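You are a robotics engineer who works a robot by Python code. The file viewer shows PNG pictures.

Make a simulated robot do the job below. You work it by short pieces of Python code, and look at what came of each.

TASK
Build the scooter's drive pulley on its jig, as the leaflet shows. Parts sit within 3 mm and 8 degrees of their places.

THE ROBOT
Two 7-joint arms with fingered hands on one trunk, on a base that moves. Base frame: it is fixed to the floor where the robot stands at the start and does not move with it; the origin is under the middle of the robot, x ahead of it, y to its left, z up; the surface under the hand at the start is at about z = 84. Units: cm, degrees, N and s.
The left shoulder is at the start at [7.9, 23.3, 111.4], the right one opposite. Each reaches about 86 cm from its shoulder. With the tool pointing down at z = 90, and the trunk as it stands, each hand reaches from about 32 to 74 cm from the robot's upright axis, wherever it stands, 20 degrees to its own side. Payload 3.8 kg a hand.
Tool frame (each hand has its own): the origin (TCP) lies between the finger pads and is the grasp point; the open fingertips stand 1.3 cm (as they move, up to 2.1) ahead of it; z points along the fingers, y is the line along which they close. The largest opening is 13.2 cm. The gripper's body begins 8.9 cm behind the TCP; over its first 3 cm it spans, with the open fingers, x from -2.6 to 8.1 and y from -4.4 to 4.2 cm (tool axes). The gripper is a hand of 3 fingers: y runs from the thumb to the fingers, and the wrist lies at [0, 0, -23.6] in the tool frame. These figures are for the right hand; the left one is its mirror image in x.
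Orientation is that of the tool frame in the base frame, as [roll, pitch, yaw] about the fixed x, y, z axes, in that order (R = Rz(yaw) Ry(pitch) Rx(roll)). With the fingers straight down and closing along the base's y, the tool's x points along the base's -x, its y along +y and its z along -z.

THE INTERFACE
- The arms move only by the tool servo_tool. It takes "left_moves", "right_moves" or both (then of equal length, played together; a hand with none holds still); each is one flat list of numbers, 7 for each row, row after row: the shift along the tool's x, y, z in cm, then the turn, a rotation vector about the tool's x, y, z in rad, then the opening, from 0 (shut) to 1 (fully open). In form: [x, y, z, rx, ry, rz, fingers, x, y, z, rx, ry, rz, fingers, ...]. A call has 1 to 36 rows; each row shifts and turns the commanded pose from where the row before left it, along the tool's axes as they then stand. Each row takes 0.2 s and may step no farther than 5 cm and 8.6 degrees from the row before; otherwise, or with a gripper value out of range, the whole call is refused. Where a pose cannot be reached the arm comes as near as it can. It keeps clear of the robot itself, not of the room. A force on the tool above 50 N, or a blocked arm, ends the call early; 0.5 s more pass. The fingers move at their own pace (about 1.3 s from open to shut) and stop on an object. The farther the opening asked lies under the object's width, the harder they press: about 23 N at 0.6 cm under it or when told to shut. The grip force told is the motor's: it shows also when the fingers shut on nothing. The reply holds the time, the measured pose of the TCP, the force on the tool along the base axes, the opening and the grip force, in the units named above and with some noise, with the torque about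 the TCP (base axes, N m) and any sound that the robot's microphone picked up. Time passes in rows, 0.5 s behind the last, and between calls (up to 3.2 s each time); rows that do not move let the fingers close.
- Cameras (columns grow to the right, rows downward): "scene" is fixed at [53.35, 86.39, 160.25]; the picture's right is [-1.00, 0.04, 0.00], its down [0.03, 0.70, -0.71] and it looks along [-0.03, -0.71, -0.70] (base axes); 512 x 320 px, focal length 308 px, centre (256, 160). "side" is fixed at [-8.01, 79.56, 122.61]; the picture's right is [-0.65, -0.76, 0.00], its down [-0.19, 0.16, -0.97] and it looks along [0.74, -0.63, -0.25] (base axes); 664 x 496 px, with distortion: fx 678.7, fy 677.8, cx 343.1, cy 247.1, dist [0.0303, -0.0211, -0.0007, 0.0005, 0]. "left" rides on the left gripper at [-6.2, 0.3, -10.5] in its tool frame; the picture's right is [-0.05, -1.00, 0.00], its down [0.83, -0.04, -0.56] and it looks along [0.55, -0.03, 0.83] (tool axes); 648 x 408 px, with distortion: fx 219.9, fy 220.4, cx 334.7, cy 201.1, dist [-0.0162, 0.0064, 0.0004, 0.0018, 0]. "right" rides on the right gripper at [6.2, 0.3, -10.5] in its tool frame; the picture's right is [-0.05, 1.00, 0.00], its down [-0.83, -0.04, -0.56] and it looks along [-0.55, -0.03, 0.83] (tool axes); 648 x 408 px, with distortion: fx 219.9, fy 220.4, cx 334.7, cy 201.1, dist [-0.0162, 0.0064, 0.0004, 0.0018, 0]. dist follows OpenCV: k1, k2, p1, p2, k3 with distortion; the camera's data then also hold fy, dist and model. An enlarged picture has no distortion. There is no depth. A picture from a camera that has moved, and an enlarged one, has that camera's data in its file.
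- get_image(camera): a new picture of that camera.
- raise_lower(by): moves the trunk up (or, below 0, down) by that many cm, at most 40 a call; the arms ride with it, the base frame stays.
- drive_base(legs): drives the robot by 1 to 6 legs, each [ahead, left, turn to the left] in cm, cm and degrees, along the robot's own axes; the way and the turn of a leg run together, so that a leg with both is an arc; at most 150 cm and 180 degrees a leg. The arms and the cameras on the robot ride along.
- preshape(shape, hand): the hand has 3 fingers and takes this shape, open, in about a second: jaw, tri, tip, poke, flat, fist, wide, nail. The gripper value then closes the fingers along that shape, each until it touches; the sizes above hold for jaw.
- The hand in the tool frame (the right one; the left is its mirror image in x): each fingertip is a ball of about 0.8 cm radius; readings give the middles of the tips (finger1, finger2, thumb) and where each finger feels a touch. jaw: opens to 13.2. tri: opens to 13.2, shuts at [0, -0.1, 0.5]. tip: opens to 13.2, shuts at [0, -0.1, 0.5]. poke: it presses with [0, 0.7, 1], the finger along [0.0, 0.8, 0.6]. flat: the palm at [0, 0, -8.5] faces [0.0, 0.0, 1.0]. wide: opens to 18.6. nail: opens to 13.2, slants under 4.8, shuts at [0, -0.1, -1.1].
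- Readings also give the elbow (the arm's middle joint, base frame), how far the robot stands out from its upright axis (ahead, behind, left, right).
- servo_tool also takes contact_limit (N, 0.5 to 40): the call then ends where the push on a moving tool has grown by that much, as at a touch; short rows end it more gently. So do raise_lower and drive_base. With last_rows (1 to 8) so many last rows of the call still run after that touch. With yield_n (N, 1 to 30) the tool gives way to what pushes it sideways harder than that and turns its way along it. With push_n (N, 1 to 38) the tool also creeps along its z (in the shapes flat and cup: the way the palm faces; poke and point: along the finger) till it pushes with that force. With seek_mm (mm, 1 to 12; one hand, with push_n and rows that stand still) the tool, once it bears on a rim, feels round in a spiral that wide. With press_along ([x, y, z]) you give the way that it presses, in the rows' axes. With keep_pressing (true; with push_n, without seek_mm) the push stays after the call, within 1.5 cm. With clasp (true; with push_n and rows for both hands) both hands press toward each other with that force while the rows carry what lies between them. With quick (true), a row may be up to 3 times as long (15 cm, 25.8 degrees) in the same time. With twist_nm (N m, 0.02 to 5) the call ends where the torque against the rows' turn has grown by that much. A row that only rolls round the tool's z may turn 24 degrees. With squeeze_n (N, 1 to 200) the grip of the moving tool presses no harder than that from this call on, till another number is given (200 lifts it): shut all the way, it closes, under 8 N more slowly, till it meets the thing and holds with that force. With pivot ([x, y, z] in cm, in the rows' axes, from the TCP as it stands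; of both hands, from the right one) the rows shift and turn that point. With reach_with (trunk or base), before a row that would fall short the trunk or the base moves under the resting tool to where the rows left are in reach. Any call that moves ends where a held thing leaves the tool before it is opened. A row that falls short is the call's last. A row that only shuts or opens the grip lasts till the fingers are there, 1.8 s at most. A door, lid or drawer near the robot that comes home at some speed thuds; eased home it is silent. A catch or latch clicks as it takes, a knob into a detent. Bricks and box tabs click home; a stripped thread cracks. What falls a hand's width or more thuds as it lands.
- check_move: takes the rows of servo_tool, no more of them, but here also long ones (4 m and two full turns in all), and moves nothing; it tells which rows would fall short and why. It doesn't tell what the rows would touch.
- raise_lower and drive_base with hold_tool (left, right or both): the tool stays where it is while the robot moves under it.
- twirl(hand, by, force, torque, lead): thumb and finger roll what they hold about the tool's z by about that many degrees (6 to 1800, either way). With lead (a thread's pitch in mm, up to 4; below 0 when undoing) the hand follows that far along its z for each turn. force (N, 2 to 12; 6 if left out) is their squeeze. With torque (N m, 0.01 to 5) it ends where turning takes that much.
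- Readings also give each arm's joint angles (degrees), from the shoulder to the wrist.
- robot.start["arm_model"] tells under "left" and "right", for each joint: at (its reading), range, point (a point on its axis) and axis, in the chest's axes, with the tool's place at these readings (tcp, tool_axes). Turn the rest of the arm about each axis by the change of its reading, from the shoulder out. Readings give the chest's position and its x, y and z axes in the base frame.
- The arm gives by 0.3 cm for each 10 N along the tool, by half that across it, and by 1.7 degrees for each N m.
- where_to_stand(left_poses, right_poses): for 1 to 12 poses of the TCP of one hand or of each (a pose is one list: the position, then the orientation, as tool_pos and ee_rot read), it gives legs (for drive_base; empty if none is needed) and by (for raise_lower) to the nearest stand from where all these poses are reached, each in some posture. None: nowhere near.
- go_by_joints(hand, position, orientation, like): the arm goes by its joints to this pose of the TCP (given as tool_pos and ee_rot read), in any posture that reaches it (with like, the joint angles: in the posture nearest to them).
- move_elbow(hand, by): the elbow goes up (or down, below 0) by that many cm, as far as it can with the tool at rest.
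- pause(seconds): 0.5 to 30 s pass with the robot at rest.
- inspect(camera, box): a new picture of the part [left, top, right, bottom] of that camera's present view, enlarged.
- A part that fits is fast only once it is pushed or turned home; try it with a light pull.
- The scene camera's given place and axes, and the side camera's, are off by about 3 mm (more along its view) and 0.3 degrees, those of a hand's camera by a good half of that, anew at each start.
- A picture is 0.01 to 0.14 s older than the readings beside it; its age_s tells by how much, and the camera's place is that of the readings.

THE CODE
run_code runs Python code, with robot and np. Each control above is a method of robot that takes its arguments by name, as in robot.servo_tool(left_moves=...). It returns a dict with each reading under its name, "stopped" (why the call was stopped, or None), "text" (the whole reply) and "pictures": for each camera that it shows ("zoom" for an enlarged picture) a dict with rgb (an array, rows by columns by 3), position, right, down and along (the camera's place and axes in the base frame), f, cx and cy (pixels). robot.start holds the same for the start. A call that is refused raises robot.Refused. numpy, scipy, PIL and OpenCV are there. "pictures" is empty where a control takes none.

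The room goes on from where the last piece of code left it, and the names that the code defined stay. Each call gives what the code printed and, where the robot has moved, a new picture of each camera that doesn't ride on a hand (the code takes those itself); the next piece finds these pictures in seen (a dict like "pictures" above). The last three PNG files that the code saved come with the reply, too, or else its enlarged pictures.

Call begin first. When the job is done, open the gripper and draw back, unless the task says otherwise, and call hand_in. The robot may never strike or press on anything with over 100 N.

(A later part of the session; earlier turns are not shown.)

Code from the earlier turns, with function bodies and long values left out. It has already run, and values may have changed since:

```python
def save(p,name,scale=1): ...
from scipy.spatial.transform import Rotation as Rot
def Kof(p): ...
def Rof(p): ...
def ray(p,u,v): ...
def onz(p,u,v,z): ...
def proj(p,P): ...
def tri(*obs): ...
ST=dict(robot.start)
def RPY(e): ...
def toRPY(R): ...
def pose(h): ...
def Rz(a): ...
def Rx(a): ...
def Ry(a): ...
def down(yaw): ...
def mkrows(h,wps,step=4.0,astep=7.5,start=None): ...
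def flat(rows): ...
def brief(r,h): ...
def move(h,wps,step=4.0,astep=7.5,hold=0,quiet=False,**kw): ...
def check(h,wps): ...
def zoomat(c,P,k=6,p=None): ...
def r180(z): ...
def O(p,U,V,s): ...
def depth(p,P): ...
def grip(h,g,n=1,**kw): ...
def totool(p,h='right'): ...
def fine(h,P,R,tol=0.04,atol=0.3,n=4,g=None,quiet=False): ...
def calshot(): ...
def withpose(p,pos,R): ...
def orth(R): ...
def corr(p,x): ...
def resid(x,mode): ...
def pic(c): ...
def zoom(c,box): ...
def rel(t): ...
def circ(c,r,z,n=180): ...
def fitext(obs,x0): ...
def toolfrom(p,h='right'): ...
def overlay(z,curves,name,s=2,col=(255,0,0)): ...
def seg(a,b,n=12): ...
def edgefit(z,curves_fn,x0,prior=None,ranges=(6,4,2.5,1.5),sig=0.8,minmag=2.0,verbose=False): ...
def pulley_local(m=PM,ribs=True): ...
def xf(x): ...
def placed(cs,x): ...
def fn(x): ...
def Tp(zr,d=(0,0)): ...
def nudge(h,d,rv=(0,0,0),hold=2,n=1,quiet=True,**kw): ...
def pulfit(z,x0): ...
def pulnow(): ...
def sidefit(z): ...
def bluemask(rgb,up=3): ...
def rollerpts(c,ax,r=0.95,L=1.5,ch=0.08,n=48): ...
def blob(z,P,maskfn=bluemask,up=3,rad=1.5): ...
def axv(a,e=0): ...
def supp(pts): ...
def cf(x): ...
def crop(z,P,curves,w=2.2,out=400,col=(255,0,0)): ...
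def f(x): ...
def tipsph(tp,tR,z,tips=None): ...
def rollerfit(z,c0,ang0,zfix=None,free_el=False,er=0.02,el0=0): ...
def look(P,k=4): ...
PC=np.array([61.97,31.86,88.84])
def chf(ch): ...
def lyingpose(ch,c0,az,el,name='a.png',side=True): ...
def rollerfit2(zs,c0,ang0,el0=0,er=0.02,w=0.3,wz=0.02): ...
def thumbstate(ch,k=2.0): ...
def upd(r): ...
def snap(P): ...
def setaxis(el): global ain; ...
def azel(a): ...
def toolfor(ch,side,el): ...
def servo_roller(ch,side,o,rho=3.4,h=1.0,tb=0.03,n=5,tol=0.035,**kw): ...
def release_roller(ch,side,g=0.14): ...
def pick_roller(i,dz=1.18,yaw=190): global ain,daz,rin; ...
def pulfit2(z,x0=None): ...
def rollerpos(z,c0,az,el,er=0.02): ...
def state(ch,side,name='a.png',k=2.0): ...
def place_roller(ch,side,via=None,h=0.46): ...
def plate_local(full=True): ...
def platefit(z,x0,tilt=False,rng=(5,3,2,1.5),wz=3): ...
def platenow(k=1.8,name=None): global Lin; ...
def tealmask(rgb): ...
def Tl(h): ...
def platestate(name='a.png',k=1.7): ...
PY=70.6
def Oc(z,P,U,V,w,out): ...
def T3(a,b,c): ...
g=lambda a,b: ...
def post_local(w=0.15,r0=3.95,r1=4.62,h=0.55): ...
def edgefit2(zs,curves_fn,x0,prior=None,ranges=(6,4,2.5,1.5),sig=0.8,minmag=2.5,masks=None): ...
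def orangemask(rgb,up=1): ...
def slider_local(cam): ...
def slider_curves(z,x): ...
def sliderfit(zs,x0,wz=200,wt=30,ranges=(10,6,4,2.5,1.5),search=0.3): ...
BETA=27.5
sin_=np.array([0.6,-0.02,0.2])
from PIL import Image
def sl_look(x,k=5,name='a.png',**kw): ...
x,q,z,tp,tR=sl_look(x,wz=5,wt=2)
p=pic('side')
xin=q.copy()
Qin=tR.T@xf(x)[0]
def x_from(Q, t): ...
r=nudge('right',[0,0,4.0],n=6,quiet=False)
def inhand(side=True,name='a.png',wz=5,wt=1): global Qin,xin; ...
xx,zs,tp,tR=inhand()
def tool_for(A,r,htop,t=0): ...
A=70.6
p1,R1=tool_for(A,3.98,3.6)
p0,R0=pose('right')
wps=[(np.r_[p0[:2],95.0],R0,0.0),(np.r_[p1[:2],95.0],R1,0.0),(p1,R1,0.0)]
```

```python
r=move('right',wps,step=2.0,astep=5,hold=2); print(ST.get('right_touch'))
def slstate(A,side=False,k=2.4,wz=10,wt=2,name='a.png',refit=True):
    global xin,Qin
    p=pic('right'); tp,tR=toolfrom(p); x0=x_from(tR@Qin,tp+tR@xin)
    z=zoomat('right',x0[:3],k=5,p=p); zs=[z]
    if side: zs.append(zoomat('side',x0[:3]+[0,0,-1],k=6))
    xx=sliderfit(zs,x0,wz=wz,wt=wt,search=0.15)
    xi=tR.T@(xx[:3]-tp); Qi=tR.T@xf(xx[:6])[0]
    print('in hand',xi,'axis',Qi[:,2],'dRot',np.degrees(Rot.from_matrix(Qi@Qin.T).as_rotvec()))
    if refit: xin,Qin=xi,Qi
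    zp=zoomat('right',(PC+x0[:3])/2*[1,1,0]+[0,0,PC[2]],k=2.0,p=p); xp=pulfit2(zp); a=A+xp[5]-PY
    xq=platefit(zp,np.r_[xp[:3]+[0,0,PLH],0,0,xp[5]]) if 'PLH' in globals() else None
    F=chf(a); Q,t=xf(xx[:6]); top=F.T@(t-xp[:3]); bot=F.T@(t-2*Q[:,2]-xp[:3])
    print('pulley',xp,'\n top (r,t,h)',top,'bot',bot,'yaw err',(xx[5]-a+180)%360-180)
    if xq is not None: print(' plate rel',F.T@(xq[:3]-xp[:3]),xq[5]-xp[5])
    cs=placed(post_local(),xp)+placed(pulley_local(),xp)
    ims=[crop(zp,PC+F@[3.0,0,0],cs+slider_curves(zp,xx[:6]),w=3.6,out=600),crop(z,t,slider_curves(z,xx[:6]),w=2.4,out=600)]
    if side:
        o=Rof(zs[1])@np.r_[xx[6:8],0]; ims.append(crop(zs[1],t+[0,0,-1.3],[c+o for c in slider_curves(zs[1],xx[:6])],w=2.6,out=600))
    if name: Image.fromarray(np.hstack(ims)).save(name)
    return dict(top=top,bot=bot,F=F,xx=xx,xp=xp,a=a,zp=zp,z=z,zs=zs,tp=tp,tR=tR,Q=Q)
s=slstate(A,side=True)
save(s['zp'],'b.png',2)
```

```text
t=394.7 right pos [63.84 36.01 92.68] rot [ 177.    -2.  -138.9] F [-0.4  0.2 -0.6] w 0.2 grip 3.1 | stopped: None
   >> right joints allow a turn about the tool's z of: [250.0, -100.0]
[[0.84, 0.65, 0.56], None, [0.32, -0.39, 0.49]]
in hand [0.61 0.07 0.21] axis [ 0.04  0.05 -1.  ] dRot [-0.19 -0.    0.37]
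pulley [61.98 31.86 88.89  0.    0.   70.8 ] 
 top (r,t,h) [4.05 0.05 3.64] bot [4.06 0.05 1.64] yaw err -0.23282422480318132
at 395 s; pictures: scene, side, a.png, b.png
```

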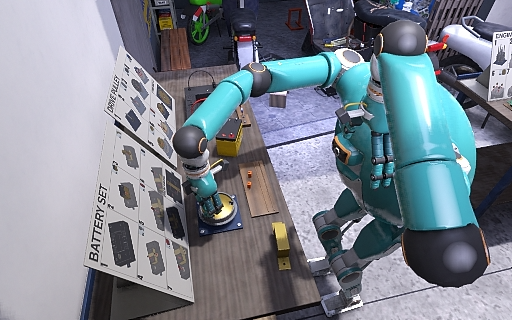

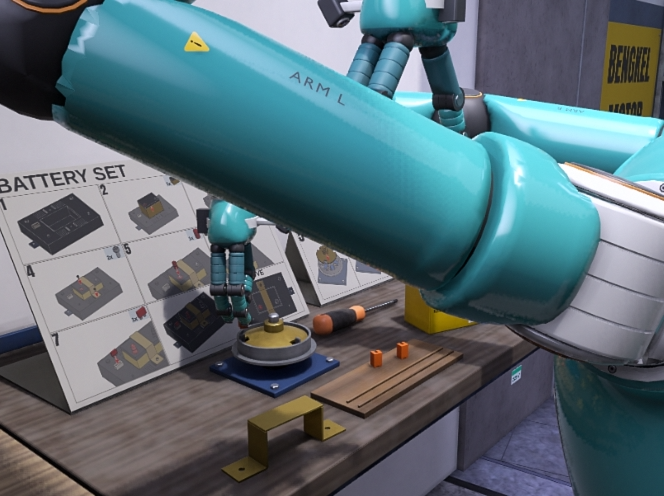

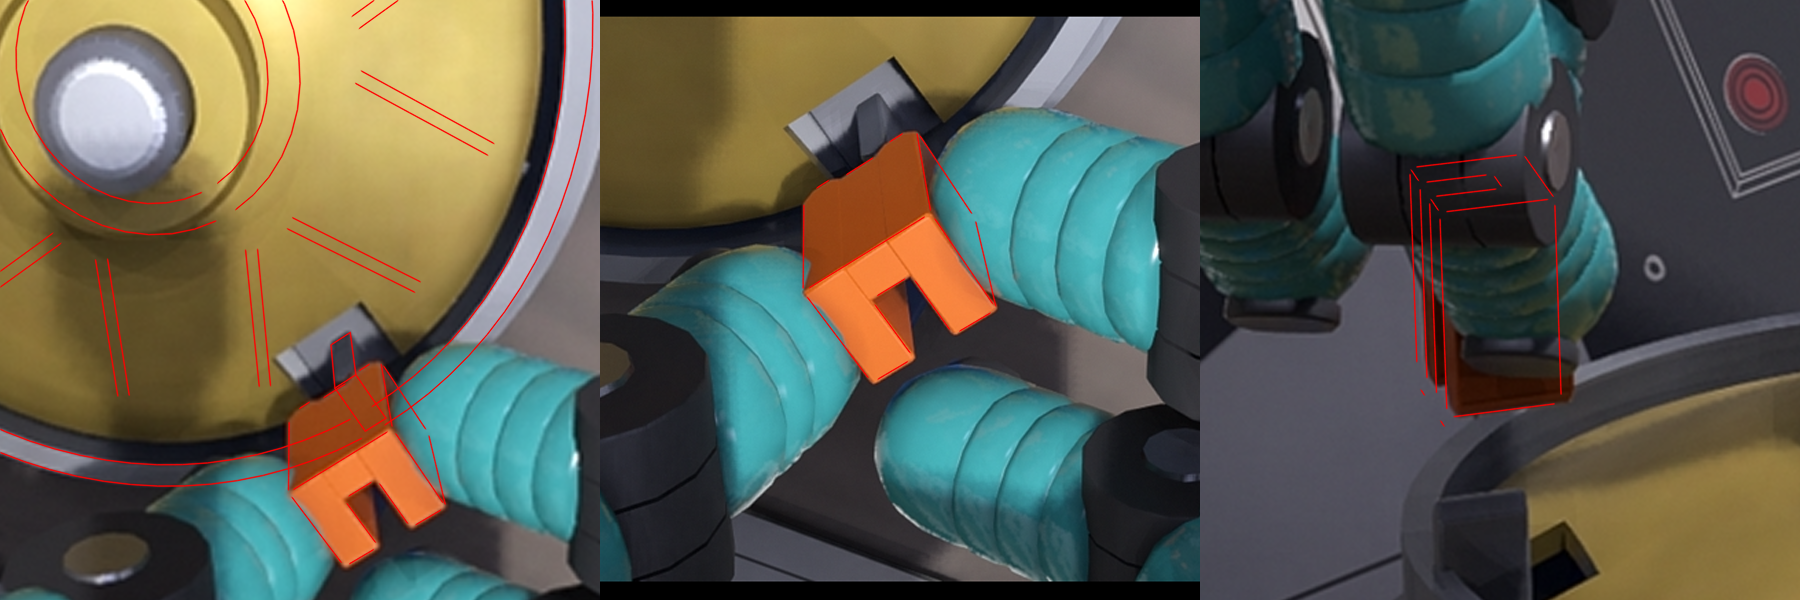

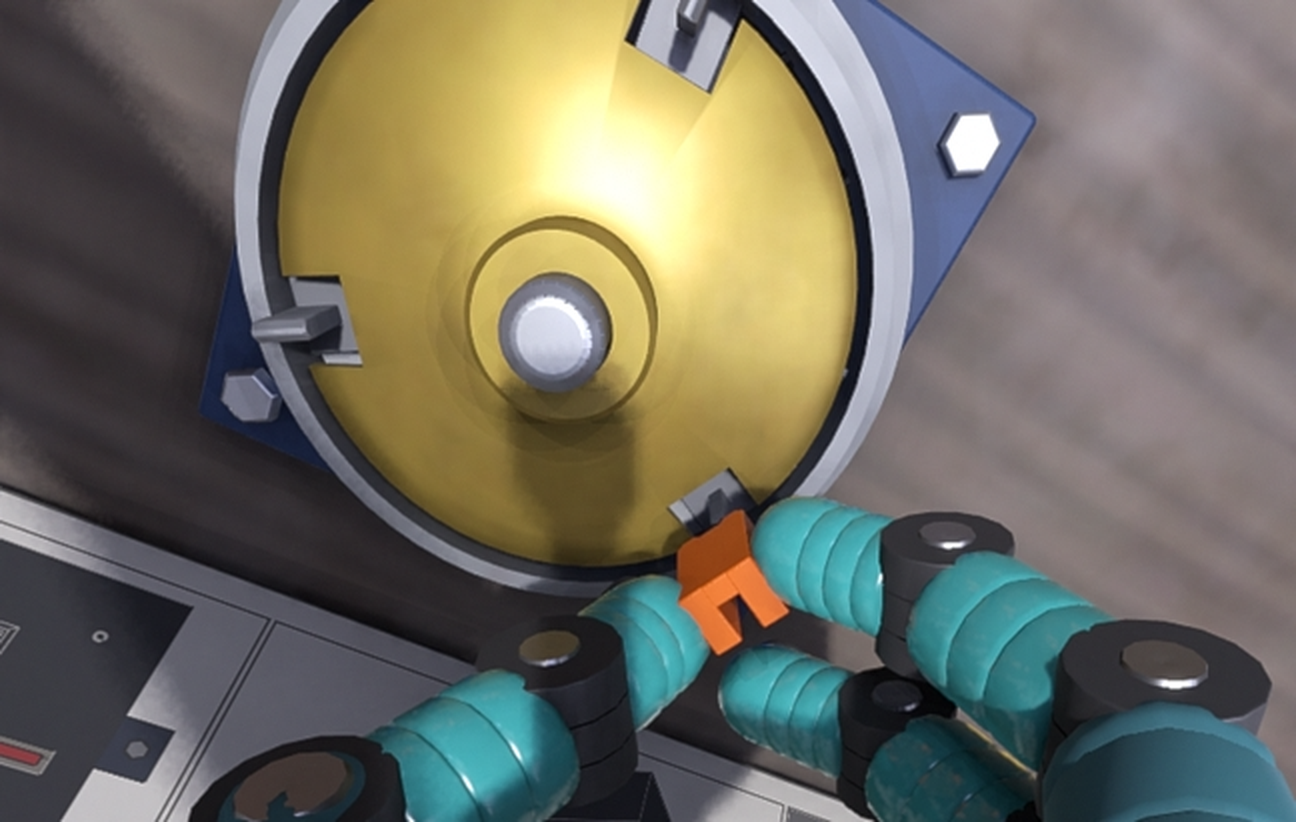

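```python
def sidezoom(P,name='b.png',w=2.2):
    zs=zoomat('side',P,k=6); Image.fromarray(crop(zs,P,[],w=w,out=900)).save(name); return zs
e=np.array([3.98,0,0.8])-s['bot']
nudge('right',s['F']@e,n=3,contact_limit=2.5,quiet=False)
s=slstate(A)
zs=sidezoom(PC+chf(A)@[4,0,0.7])
```

```text
t=395.9 right pos [63.82 35.94 91.73] rot [ 177.    -2.  -138.9] F [-0.4  0.   0. ] w 0.2 grip 2.9 | stopped: None
   >> right joints allow a turn about the tool's z of: [240.0, -100.0]
in hand [0.65 0.07 0.14] axis [ 0.04  0.05 -1.  ] dRot [ 0.03 -0.14 -0.08]
pulley [62.16 31.96 88.81  0.    0.   70.82] 
 top (r,t,h) [3.96 0.08 2.85] bot [3.98 0.07 0.85] yaw err -0.03446441649055032
at 396 s; pictures: scene, side, a.png, b.png
```

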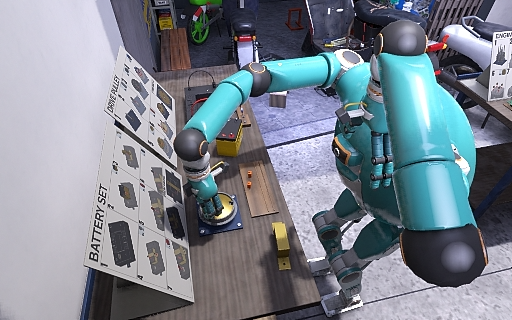

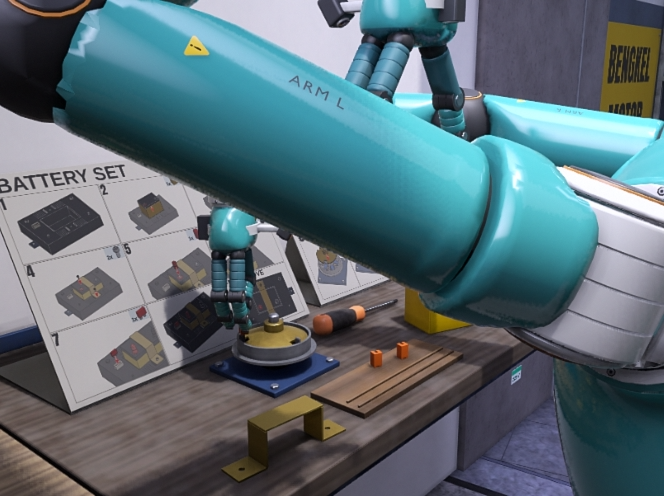

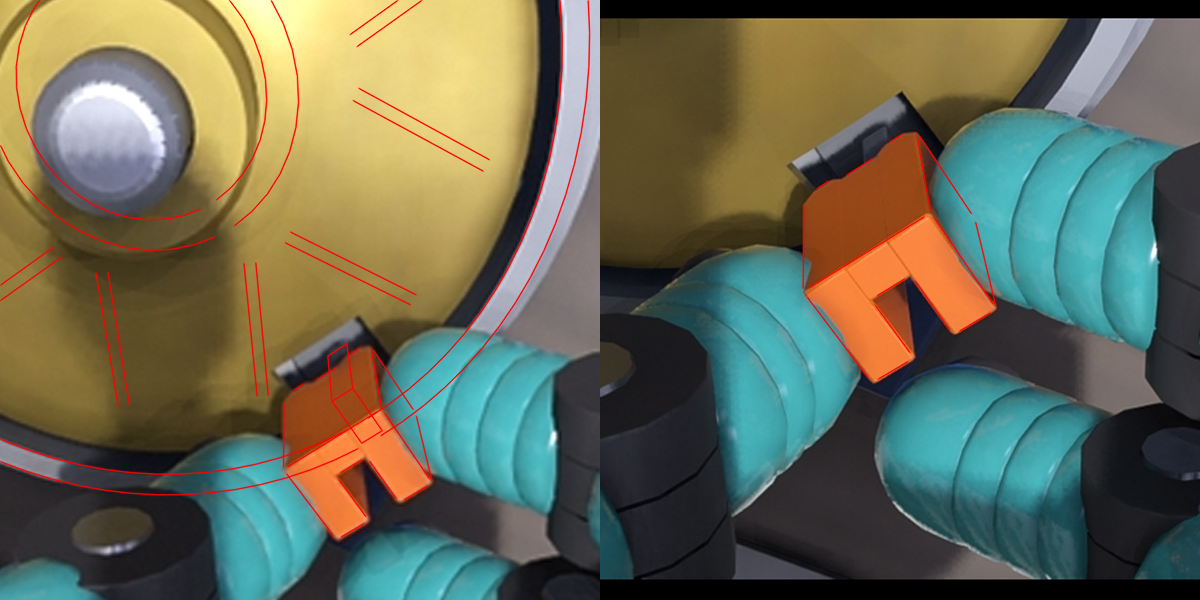

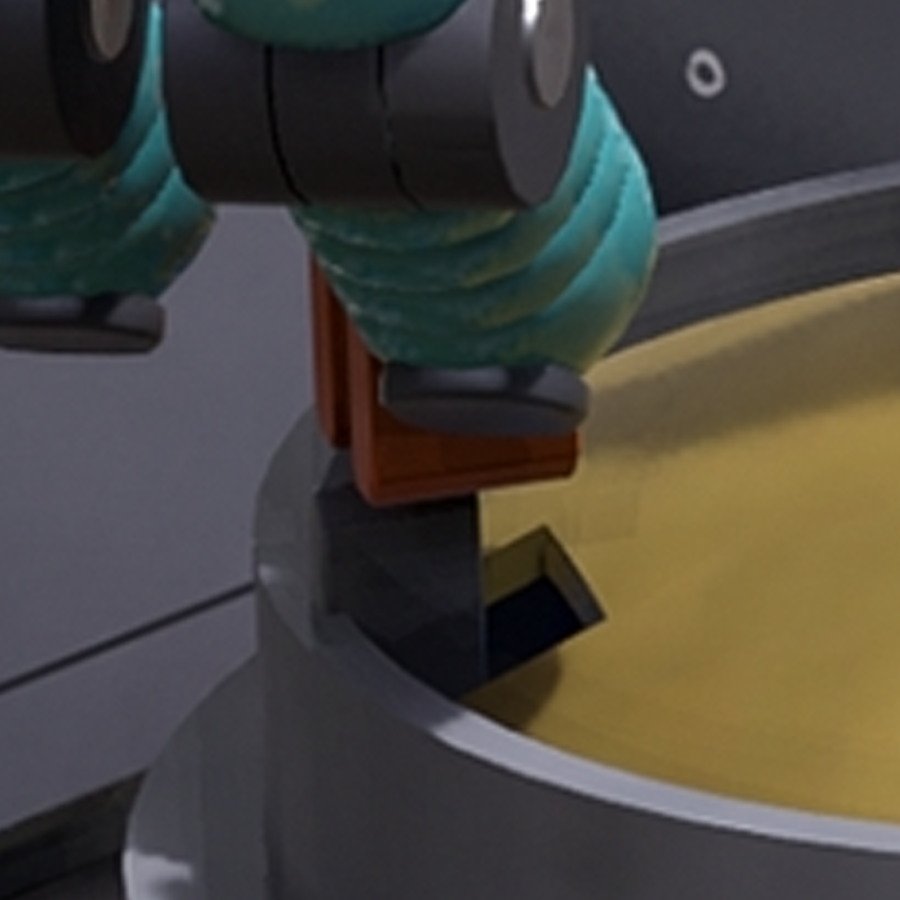

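```python
nudge('right',s['F']@np.array([0,-0.07,-0.12]),n=1,contact_limit=2.5,quiet=False)
s=slstate(A)
zs=sidezoom(PC+chf(A)@[4,0,0.7])
```

```text
t=396.7 right pos [64.02 36.   91.65] rot [ 177.    -2.  -138.9] F [0.1 0.3 0.5] w 0.2 grip 3.6 | stopped: None
   >> right joints allow a turn about the tool's z of: [240.0, -100.0]
in hand [0.65 0.07 0.14] axis [ 0.04  0.05 -1.  ] dRot [-0.07 -0.01 -0.01]
pulley [61.91 31.91 88.9   0.    0.   70.7 ] 
 top (r,t,h) [ 3.98 -0.03  2.73] bot [ 4.   -0.03  0.73] yaw err -0.08309047093155186
at 397 s; pictures: scene, side, a.png, b.png
```

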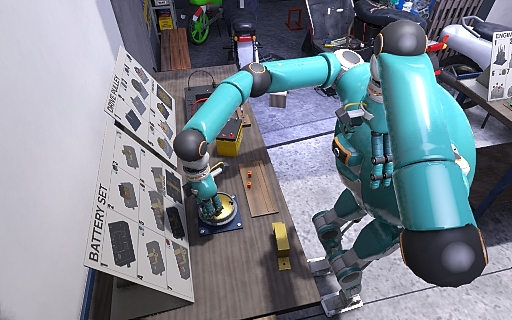

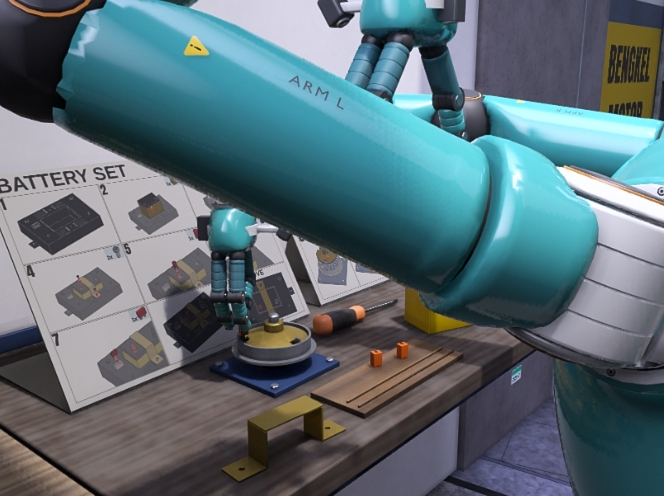

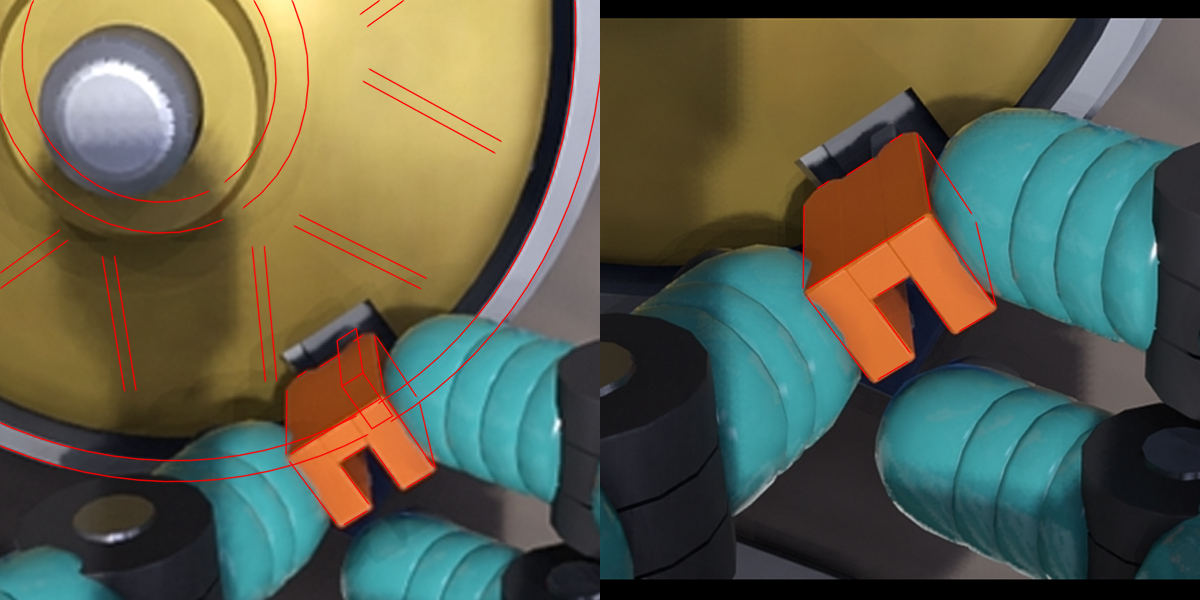

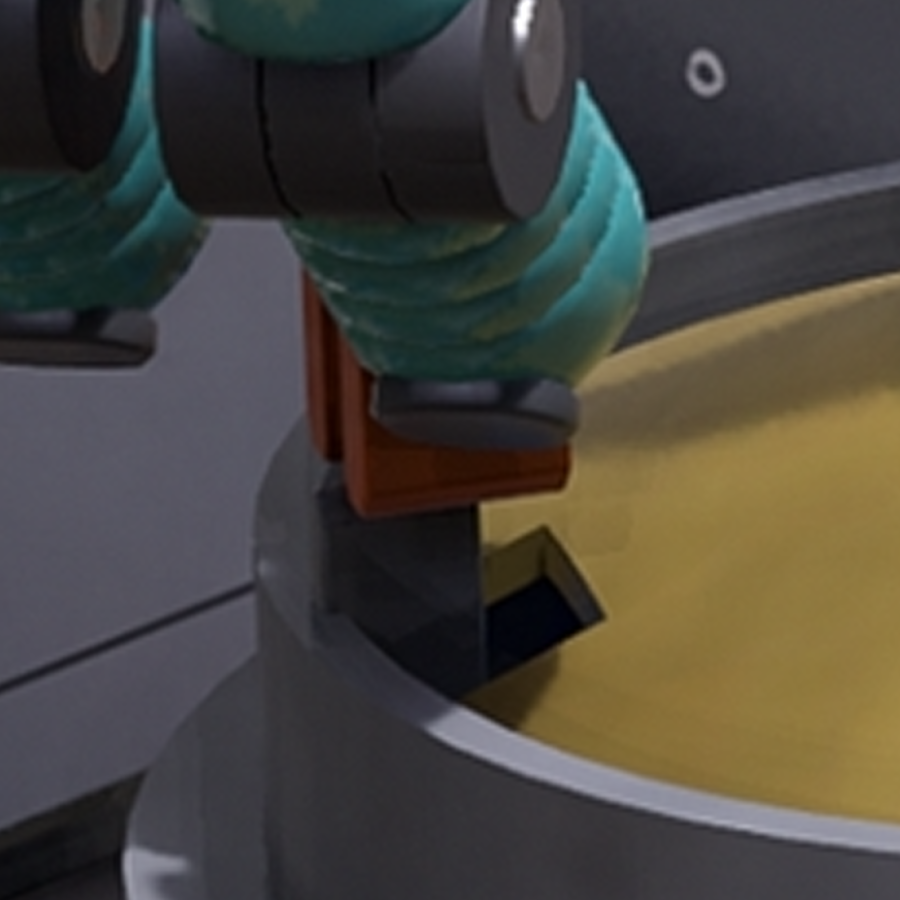

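```python
nudge('right',s['F']@np.array([-0.02,0.01,-0.55]),n=4,hold=3,contact_limit=2.0,quiet=False); print(ST.get('right_mean force'),ST.get('right_touch'))
s=slstate(A)
zs=sidezoom(PC+chf(A)@[4,0,0.7])
```

```text
t=398.3 right pos [63.91 35.9  91.11] rot [ 176.9   -2.  -139.1] F [0.  0.4 0.5] w 0.2 grip 3.1 | stopped: None
   >> right joints allow a turn about the tool's z of: [240.0, -100.0]
[-0.04, 0.18, -0.05] [[0.77, 0.56, 0.58], None, [0.43, -0.56, 0.57]]
in hand [0.65 0.07 0.14] axis [ 0.04  0.05 -1.  ] dRot [-0.27  0.53  0.05]
pulley [62.   31.89 88.75  0.    0.   70.68] 
 top (r,t,h) [ 3.93 -0.    2.15] bot [3.94 0.01 0.15] yaw err -0.08076979720519262
at 398 s; pictures: scene, side, a.png, b.png
```

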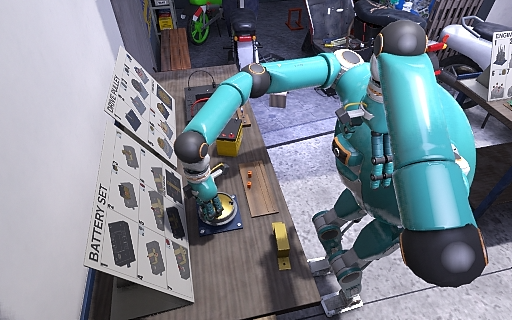

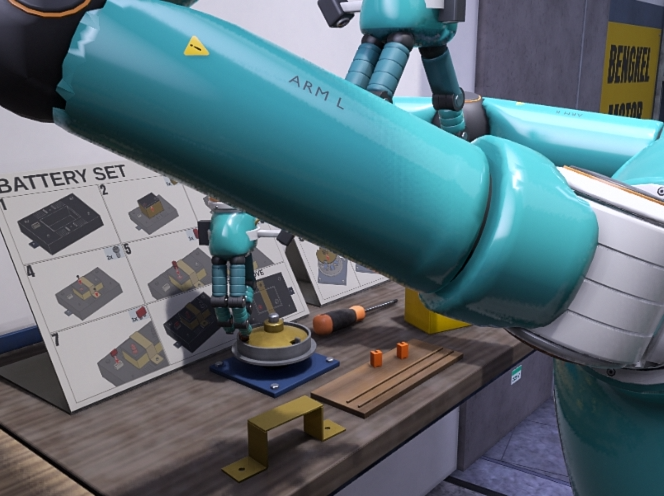

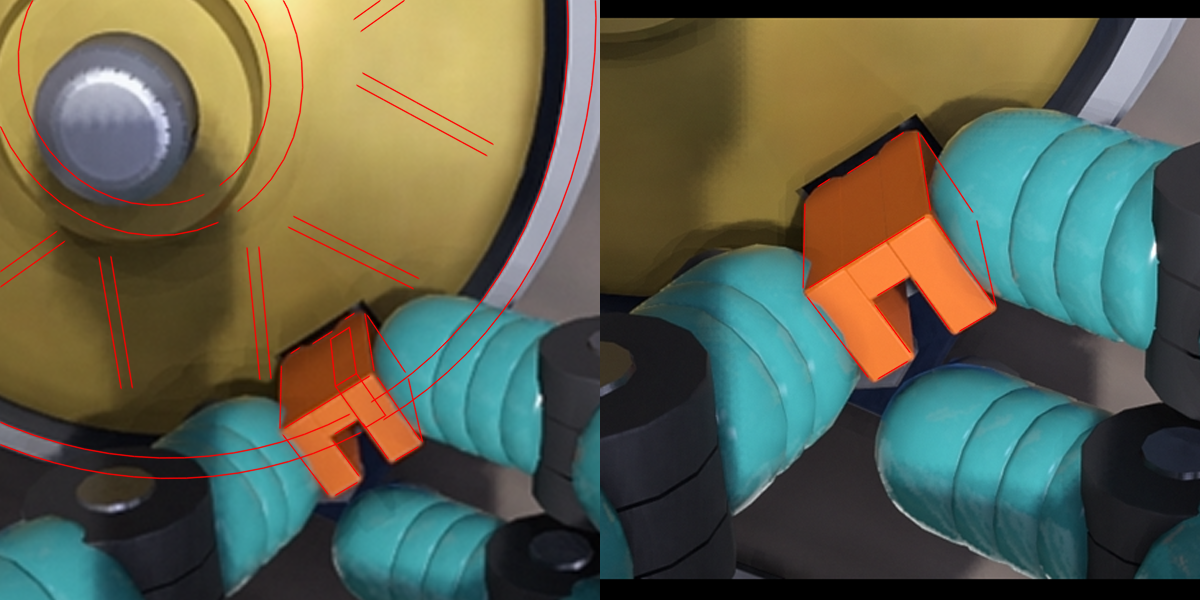

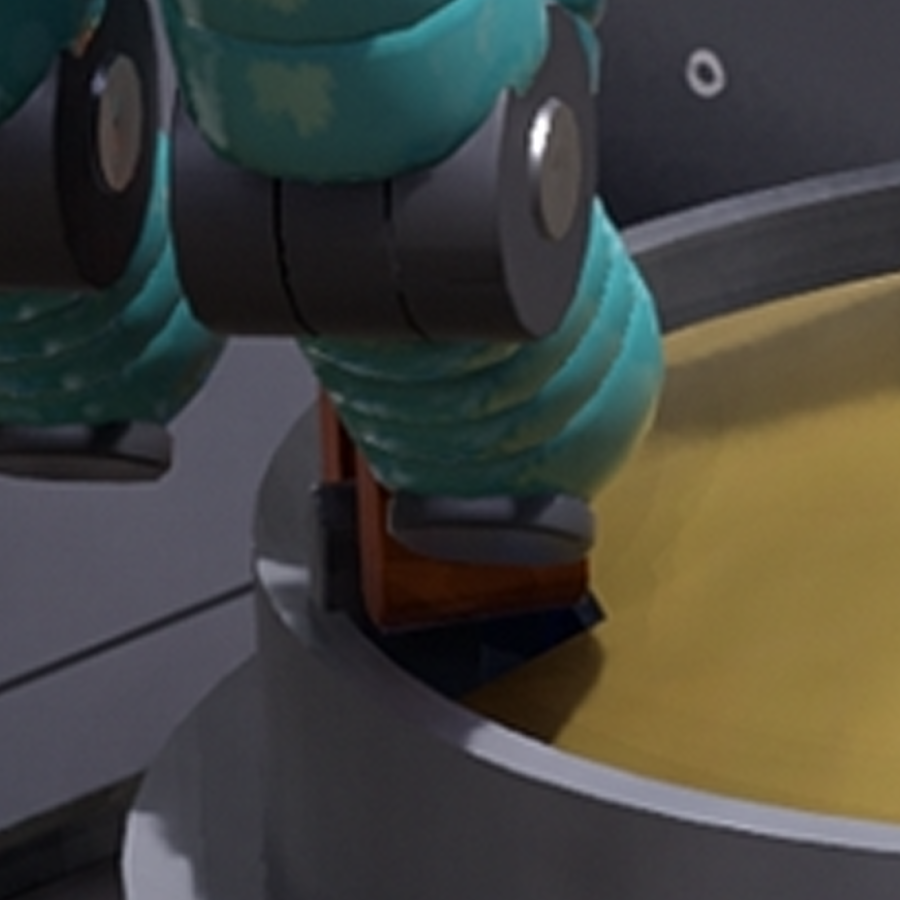

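```python
nudge('right',s['F']@np.array([0.02,0.0,-0.6]),n=5,hold=3,contact_limit=2.0,quiet=False); print(ST.get('right_mean force'),ST.get('right_touch'))
s=slstate(A)
zs=sidezoom(PC+chf(A)@[4,0,0.7])
```

```text
t=400.1 right pos [63.82 35.95 90.41] rot [ 176.9   -2.  -138.9] F [-0.4  0.4 -0.1] w 0.2 grip 3.6 | stopped: None
   >> right joints allow a turn about the tool's z of: [240.0, -100.0]
[-0.18, 0.02, 0.56] [[0.85, 0.63, 0.62], None, [0.38, -0.57, 0.51]]
in hand [0.58 0.07 0.26] axis [ 0.07  0.05 -1.  ] dRot [ 0.31 -2.12  0.31]
pulley [62.09 31.95 88.67  0.    0.   70.26] 
 top (r,t,h) [3.99 0.01 1.42] bot [ 4.05 -0.02 -0.58] yaw err -0.06944915612018576
at 400 s; pictures: scene, side, a.png, b.png
```

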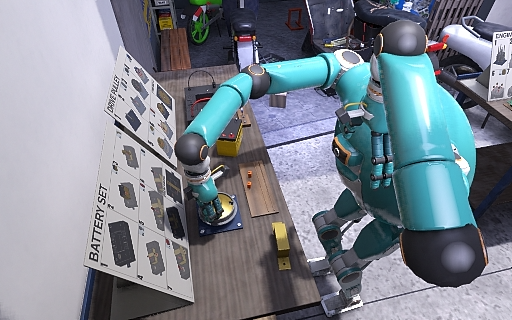

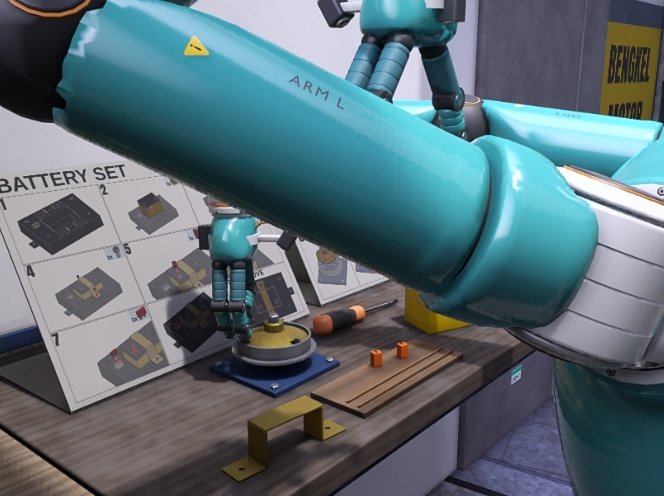

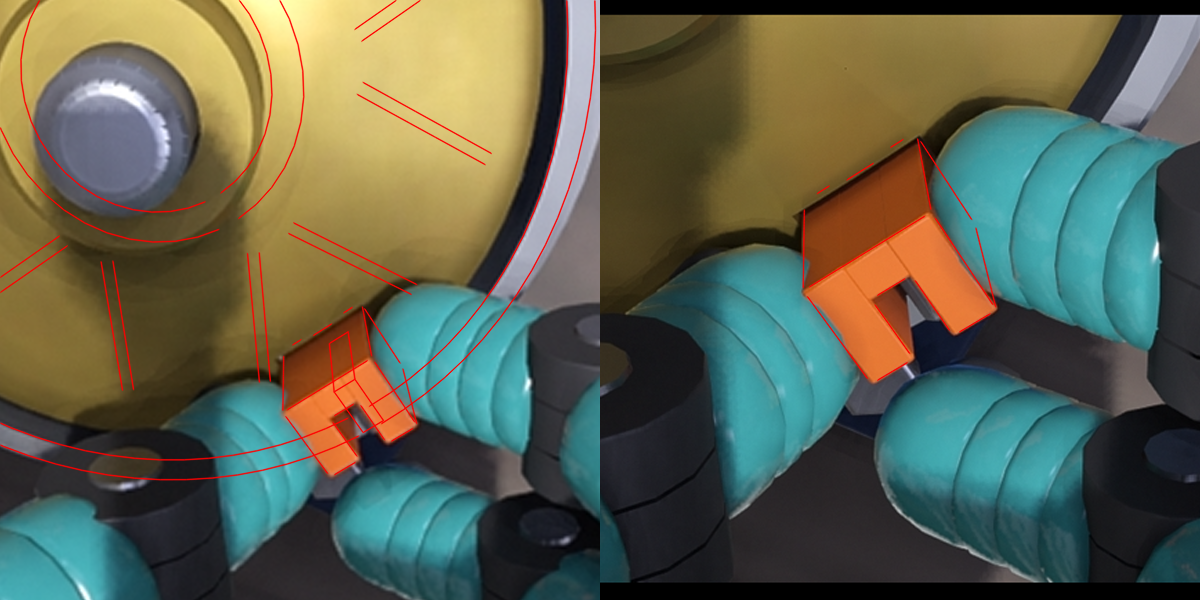

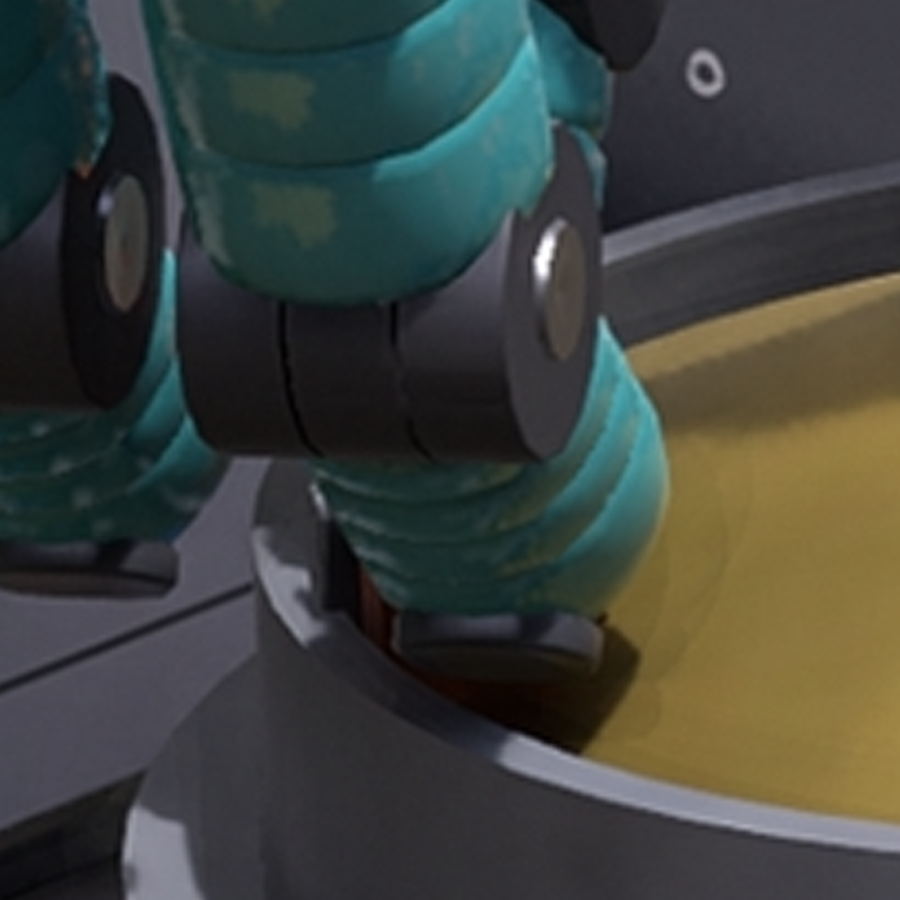

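```python
r=grip('right',0.13,n=1,squeeze_n=20)
nudge('right',[0,0,0],hold=2)
zs=sidezoom(PC+chf(A)@[4,0,0.7],'c.png')
nudge('right',[0,0,2.5],n=4,quiet=False)
def seated(A,side=True,name='a.png'):
    p=pic('right'); zp=zoomat('right',PC,k=2.0,p=p); xp=pulfit2(zp); a=A+xp[5]-PY; F=chf(a)
    x0=np.r_[xp[:3]+F@[3.98,0,1.0],0,0,a]; z=zoomat('right',x0[:3],k=5,p=p)
    xx=sliderfit([z],x0,wz=5,wt=5,search=0.15); print('pulley',xp,'slider top',F.T@(xx[:3]-xp[:3]),xx[3:5],xx[5]-a)
    ims=[crop(z,x0[:3],slider_curves(z,x0),w=2.2,out=600)]
    if side:
        zs=zoomat('side',x0[:3],k=6); xs_=np.r_[PC+F@[3.98,0,1.0],0,0,a]; ims.append(crop(zs,xs_[:3]-[0,0,0.5],slider_curves(zs,xs_)+placed(post_local(),np.r_[PC,0,0,xp[5]]),w=2.2,out=600))
    Image.fromarray(np.hstack(ims)).save(name); return xp,xx,zp
xp,xx,zp=seated(A)
```

```text
t=401.2 right pos [63.83 35.95 90.42] rot [ 176.9   -2.  -138.9] F [ 0.9 -0.7  1.2] w 1.94 grip 0.1 | stopped: None
   >> right joints allow a turn about the tool's z of: [240.0, -100.0]
{'right_fingertips': [[1.19, 1.83, 0.52], [-1.27, 1.64, 0.45], [-0.02, -1.81, 0.38]], 'right_touch': [None, None, [0.5, -2.02, 1.38]]}
t=403.2 right pos [64.02 36.05 93.02] rot [ 176.7   -2.  -139. ] F [ 0.  -1.  -0.1] w 1.78 grip 0.1 | stopped: None
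   >> right joints allow a turn about the tool's z of: [250.0, -100.0]
pulley [61.95 31.8  88.84  0.    0.   71.5 ] slider top [ 3.94 -0.01  1.2 ] [ 0.07 -0.12] -1.3998223203568188
at 403 s; pictures: scene, side, c.png, a.png
```

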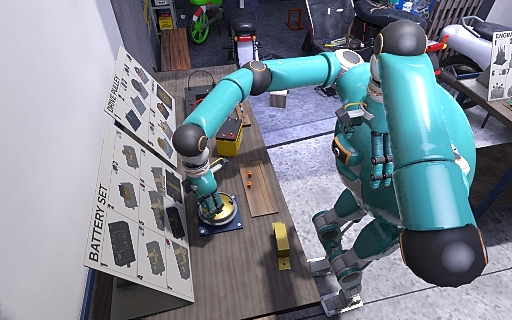

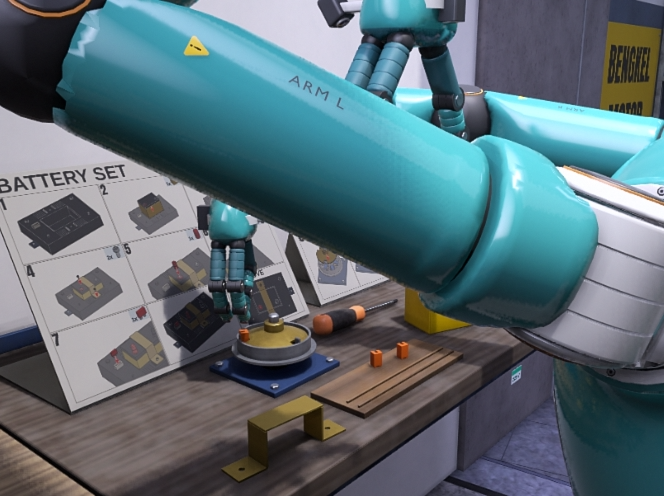

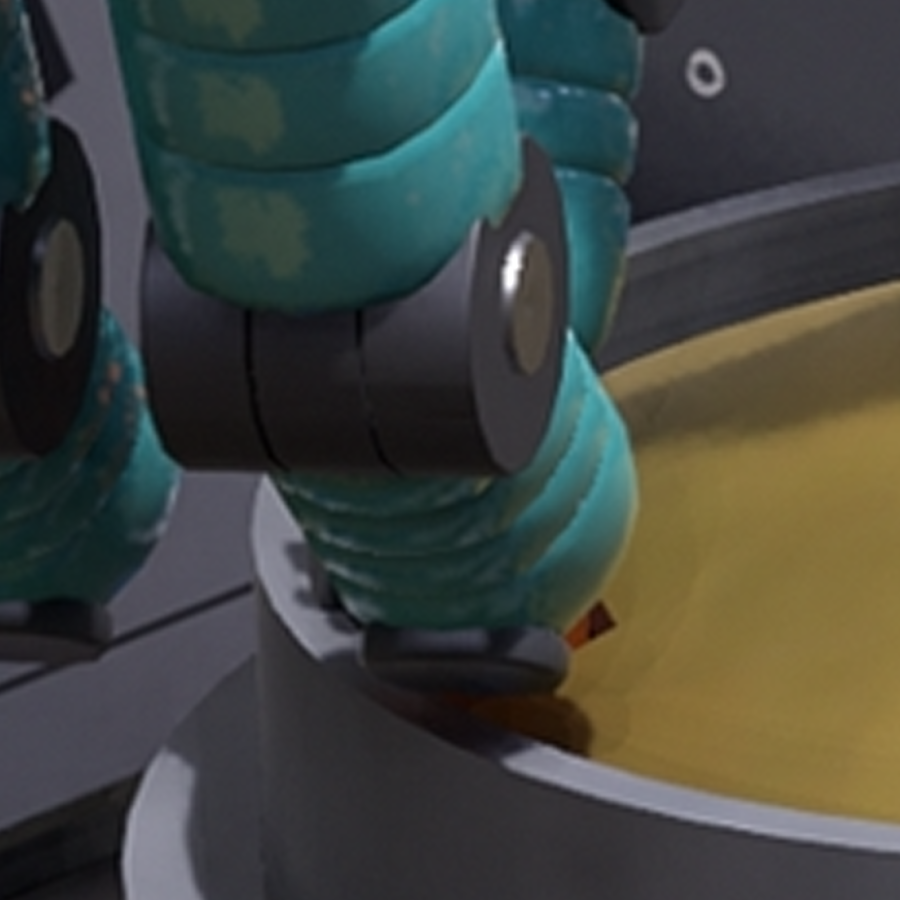

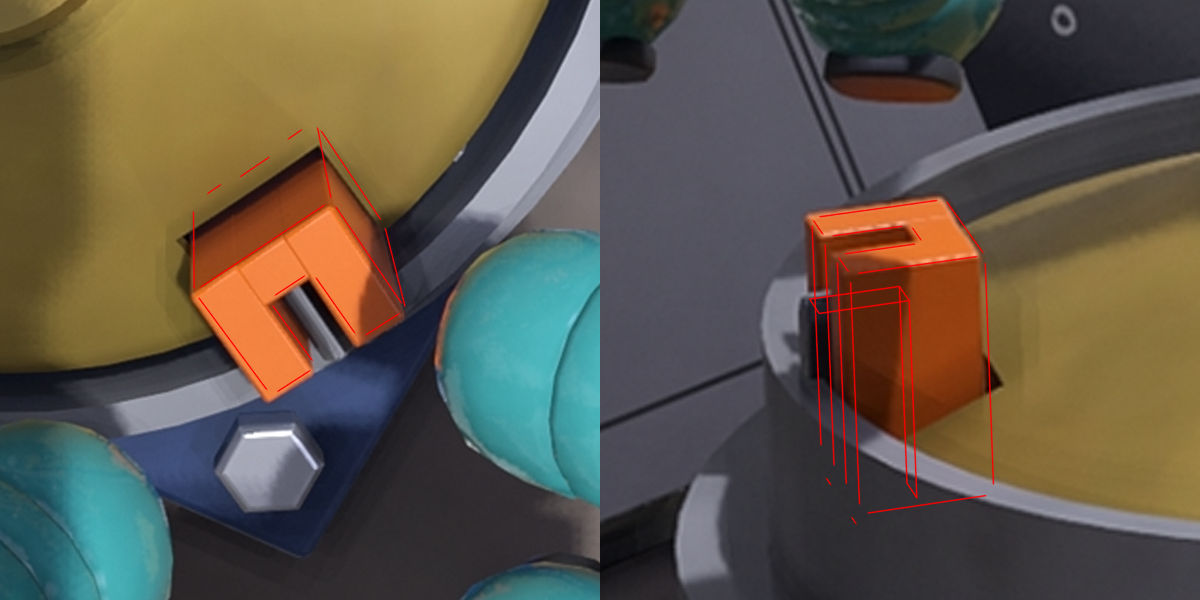

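```python
p0,R0=pose('right')
move('right',[(p0+[0,0,2.0],R0,0.125)],hold=2)
def fullcheck(name='a.png',k=1.9):
    p=pic('right'); zp=zoomat('right',PC,k=k,p=p); xp=pulfit2(zp)
    xq=platefit(zp,np.r_[xp[:3]+[0,0,1.91],0,0,xp[5]]); xt=platefit(zp,xq,tilt=True,rng=(2,1.5))
    print('pulley',xp,'\nplate rel',xq[:3]-xp[:3],xq[5]-xp[5],'\n with tilt',xt[:3]-xp[:3],xt[3:5],xt[5]-xp[5])
    Image.fromarray(crop(zp,PC,placed(plate_local(),xq)+placed(post_local(),xp),w=6,out=1000)).save(name); return xp,xq,zp
xp,xq,zp=fullcheck()
zs=sidezoom(PC+[0,0,0.5],'b.png',w=5.5)
```

```text
t=404.0 right pos [63.92 35.94 94.95] rot [ 176.7   -2.  -139. ] F [-0.1 -0.8  0.7] w 1.78 grip 0.1 | stopped: None
   >> right joints allow a turn about the tool's z of: [250.0, -100.0]
pulley [62.13 31.89 88.86  0.    0.   71.23] 
plate rel [ 0.   -0.03  1.89] -0.17874052813776586 
 with tilt [ 0.   -0.03  1.89] [-0.06 -0.03] -0.17542735690646794
at 404 s; pictures: scene, side, a.png, b.png
```

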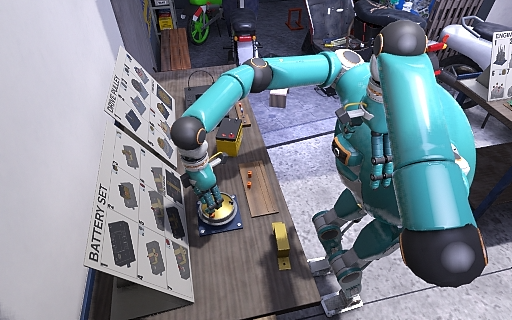

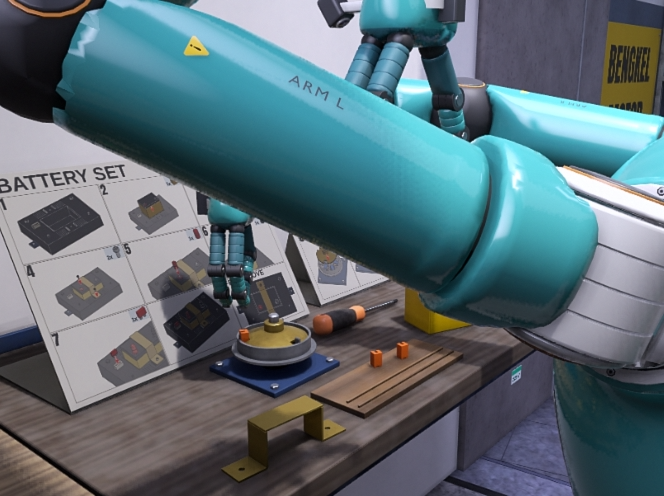

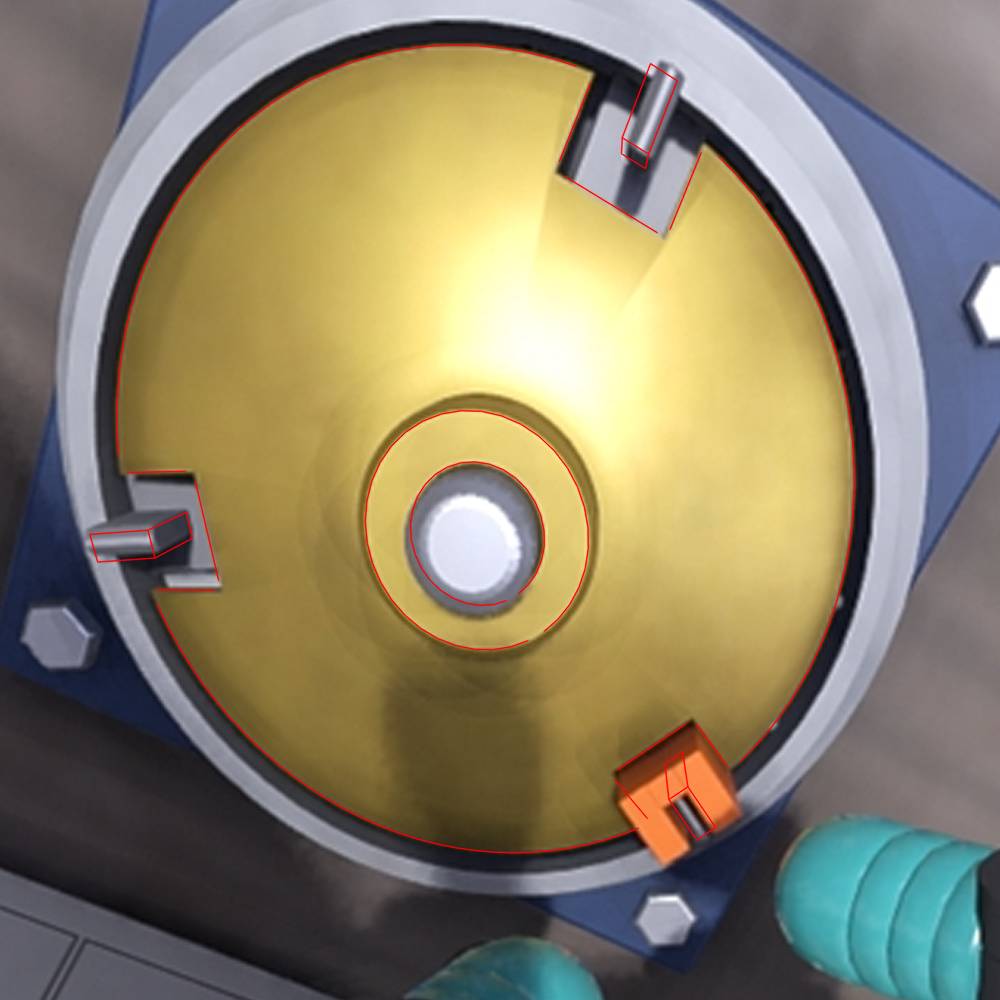

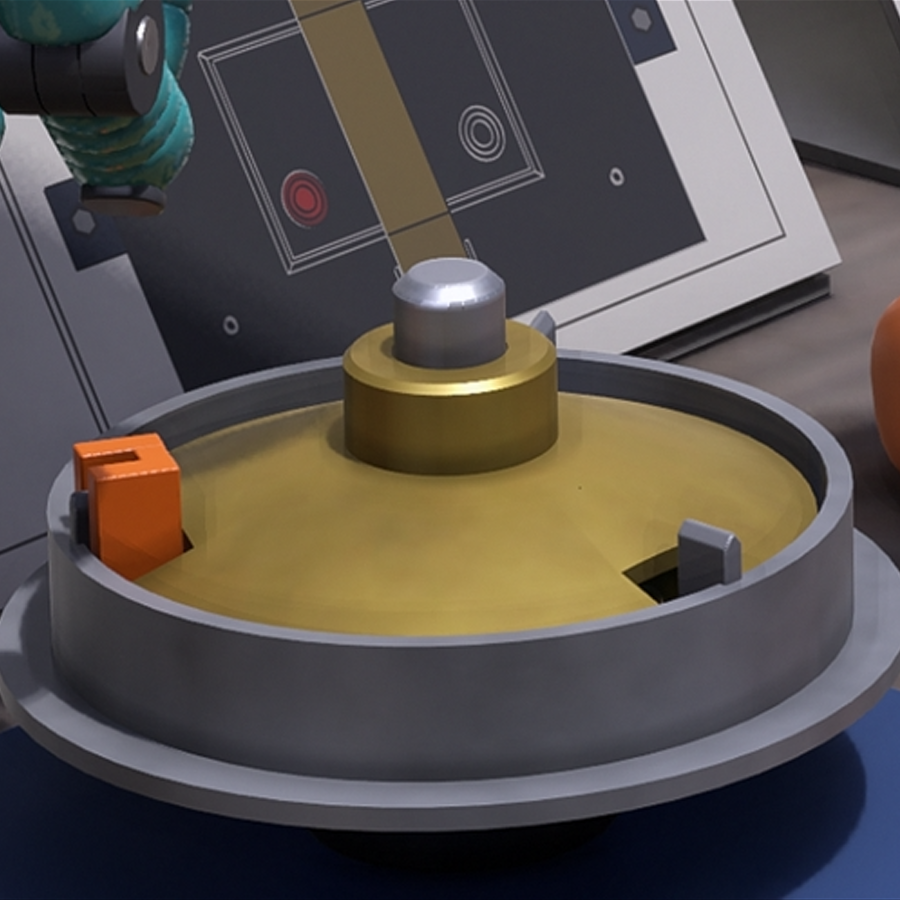

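```python
PY=71.2
p0,R0=pose('right')
R2=down(157); P2=np.array([52.5,22.3,86.62]); p2=P2-R2@sin_+[0,0,3.5]
wps=[(np.r_[p0[:2],95.5],R0,0.125),(np.r_[p2[:2],95.5],R2,0.125),(p2,R2,0.125)]
c=check('right',wps)
r=move('right',wps,step=3,astep=7,hold=2)
p=pic('right'); tp,tR=toolfrom(p)
zp=zoomat('right',[52.3,20.5,86.6],k=2.5,p=p); save(zp,'a.png',2)
zs=zoomat('side',[52.3,20.5,88],k=5); save(zs,'b.png',1.5)
```

```text
every row is in reach
right fingertips at the last pose, as now bent (base frame): [[52.6, 24.2, 89.9], [54.8, 23.1, 89.9], [52.4, 20.6, 90.0]]
t=407.1 right pos [52.87 22.14 90.48] rot [179.9   0.2 156.9] F [-0.8 -0.1  0.5] w 1.78 grip 0.0 | stopped: None
   >> right joints allow a turn about the tool's z of: [180.0, -200.0]
at 407 s; pictures: scene, side, a.png, b.png
```

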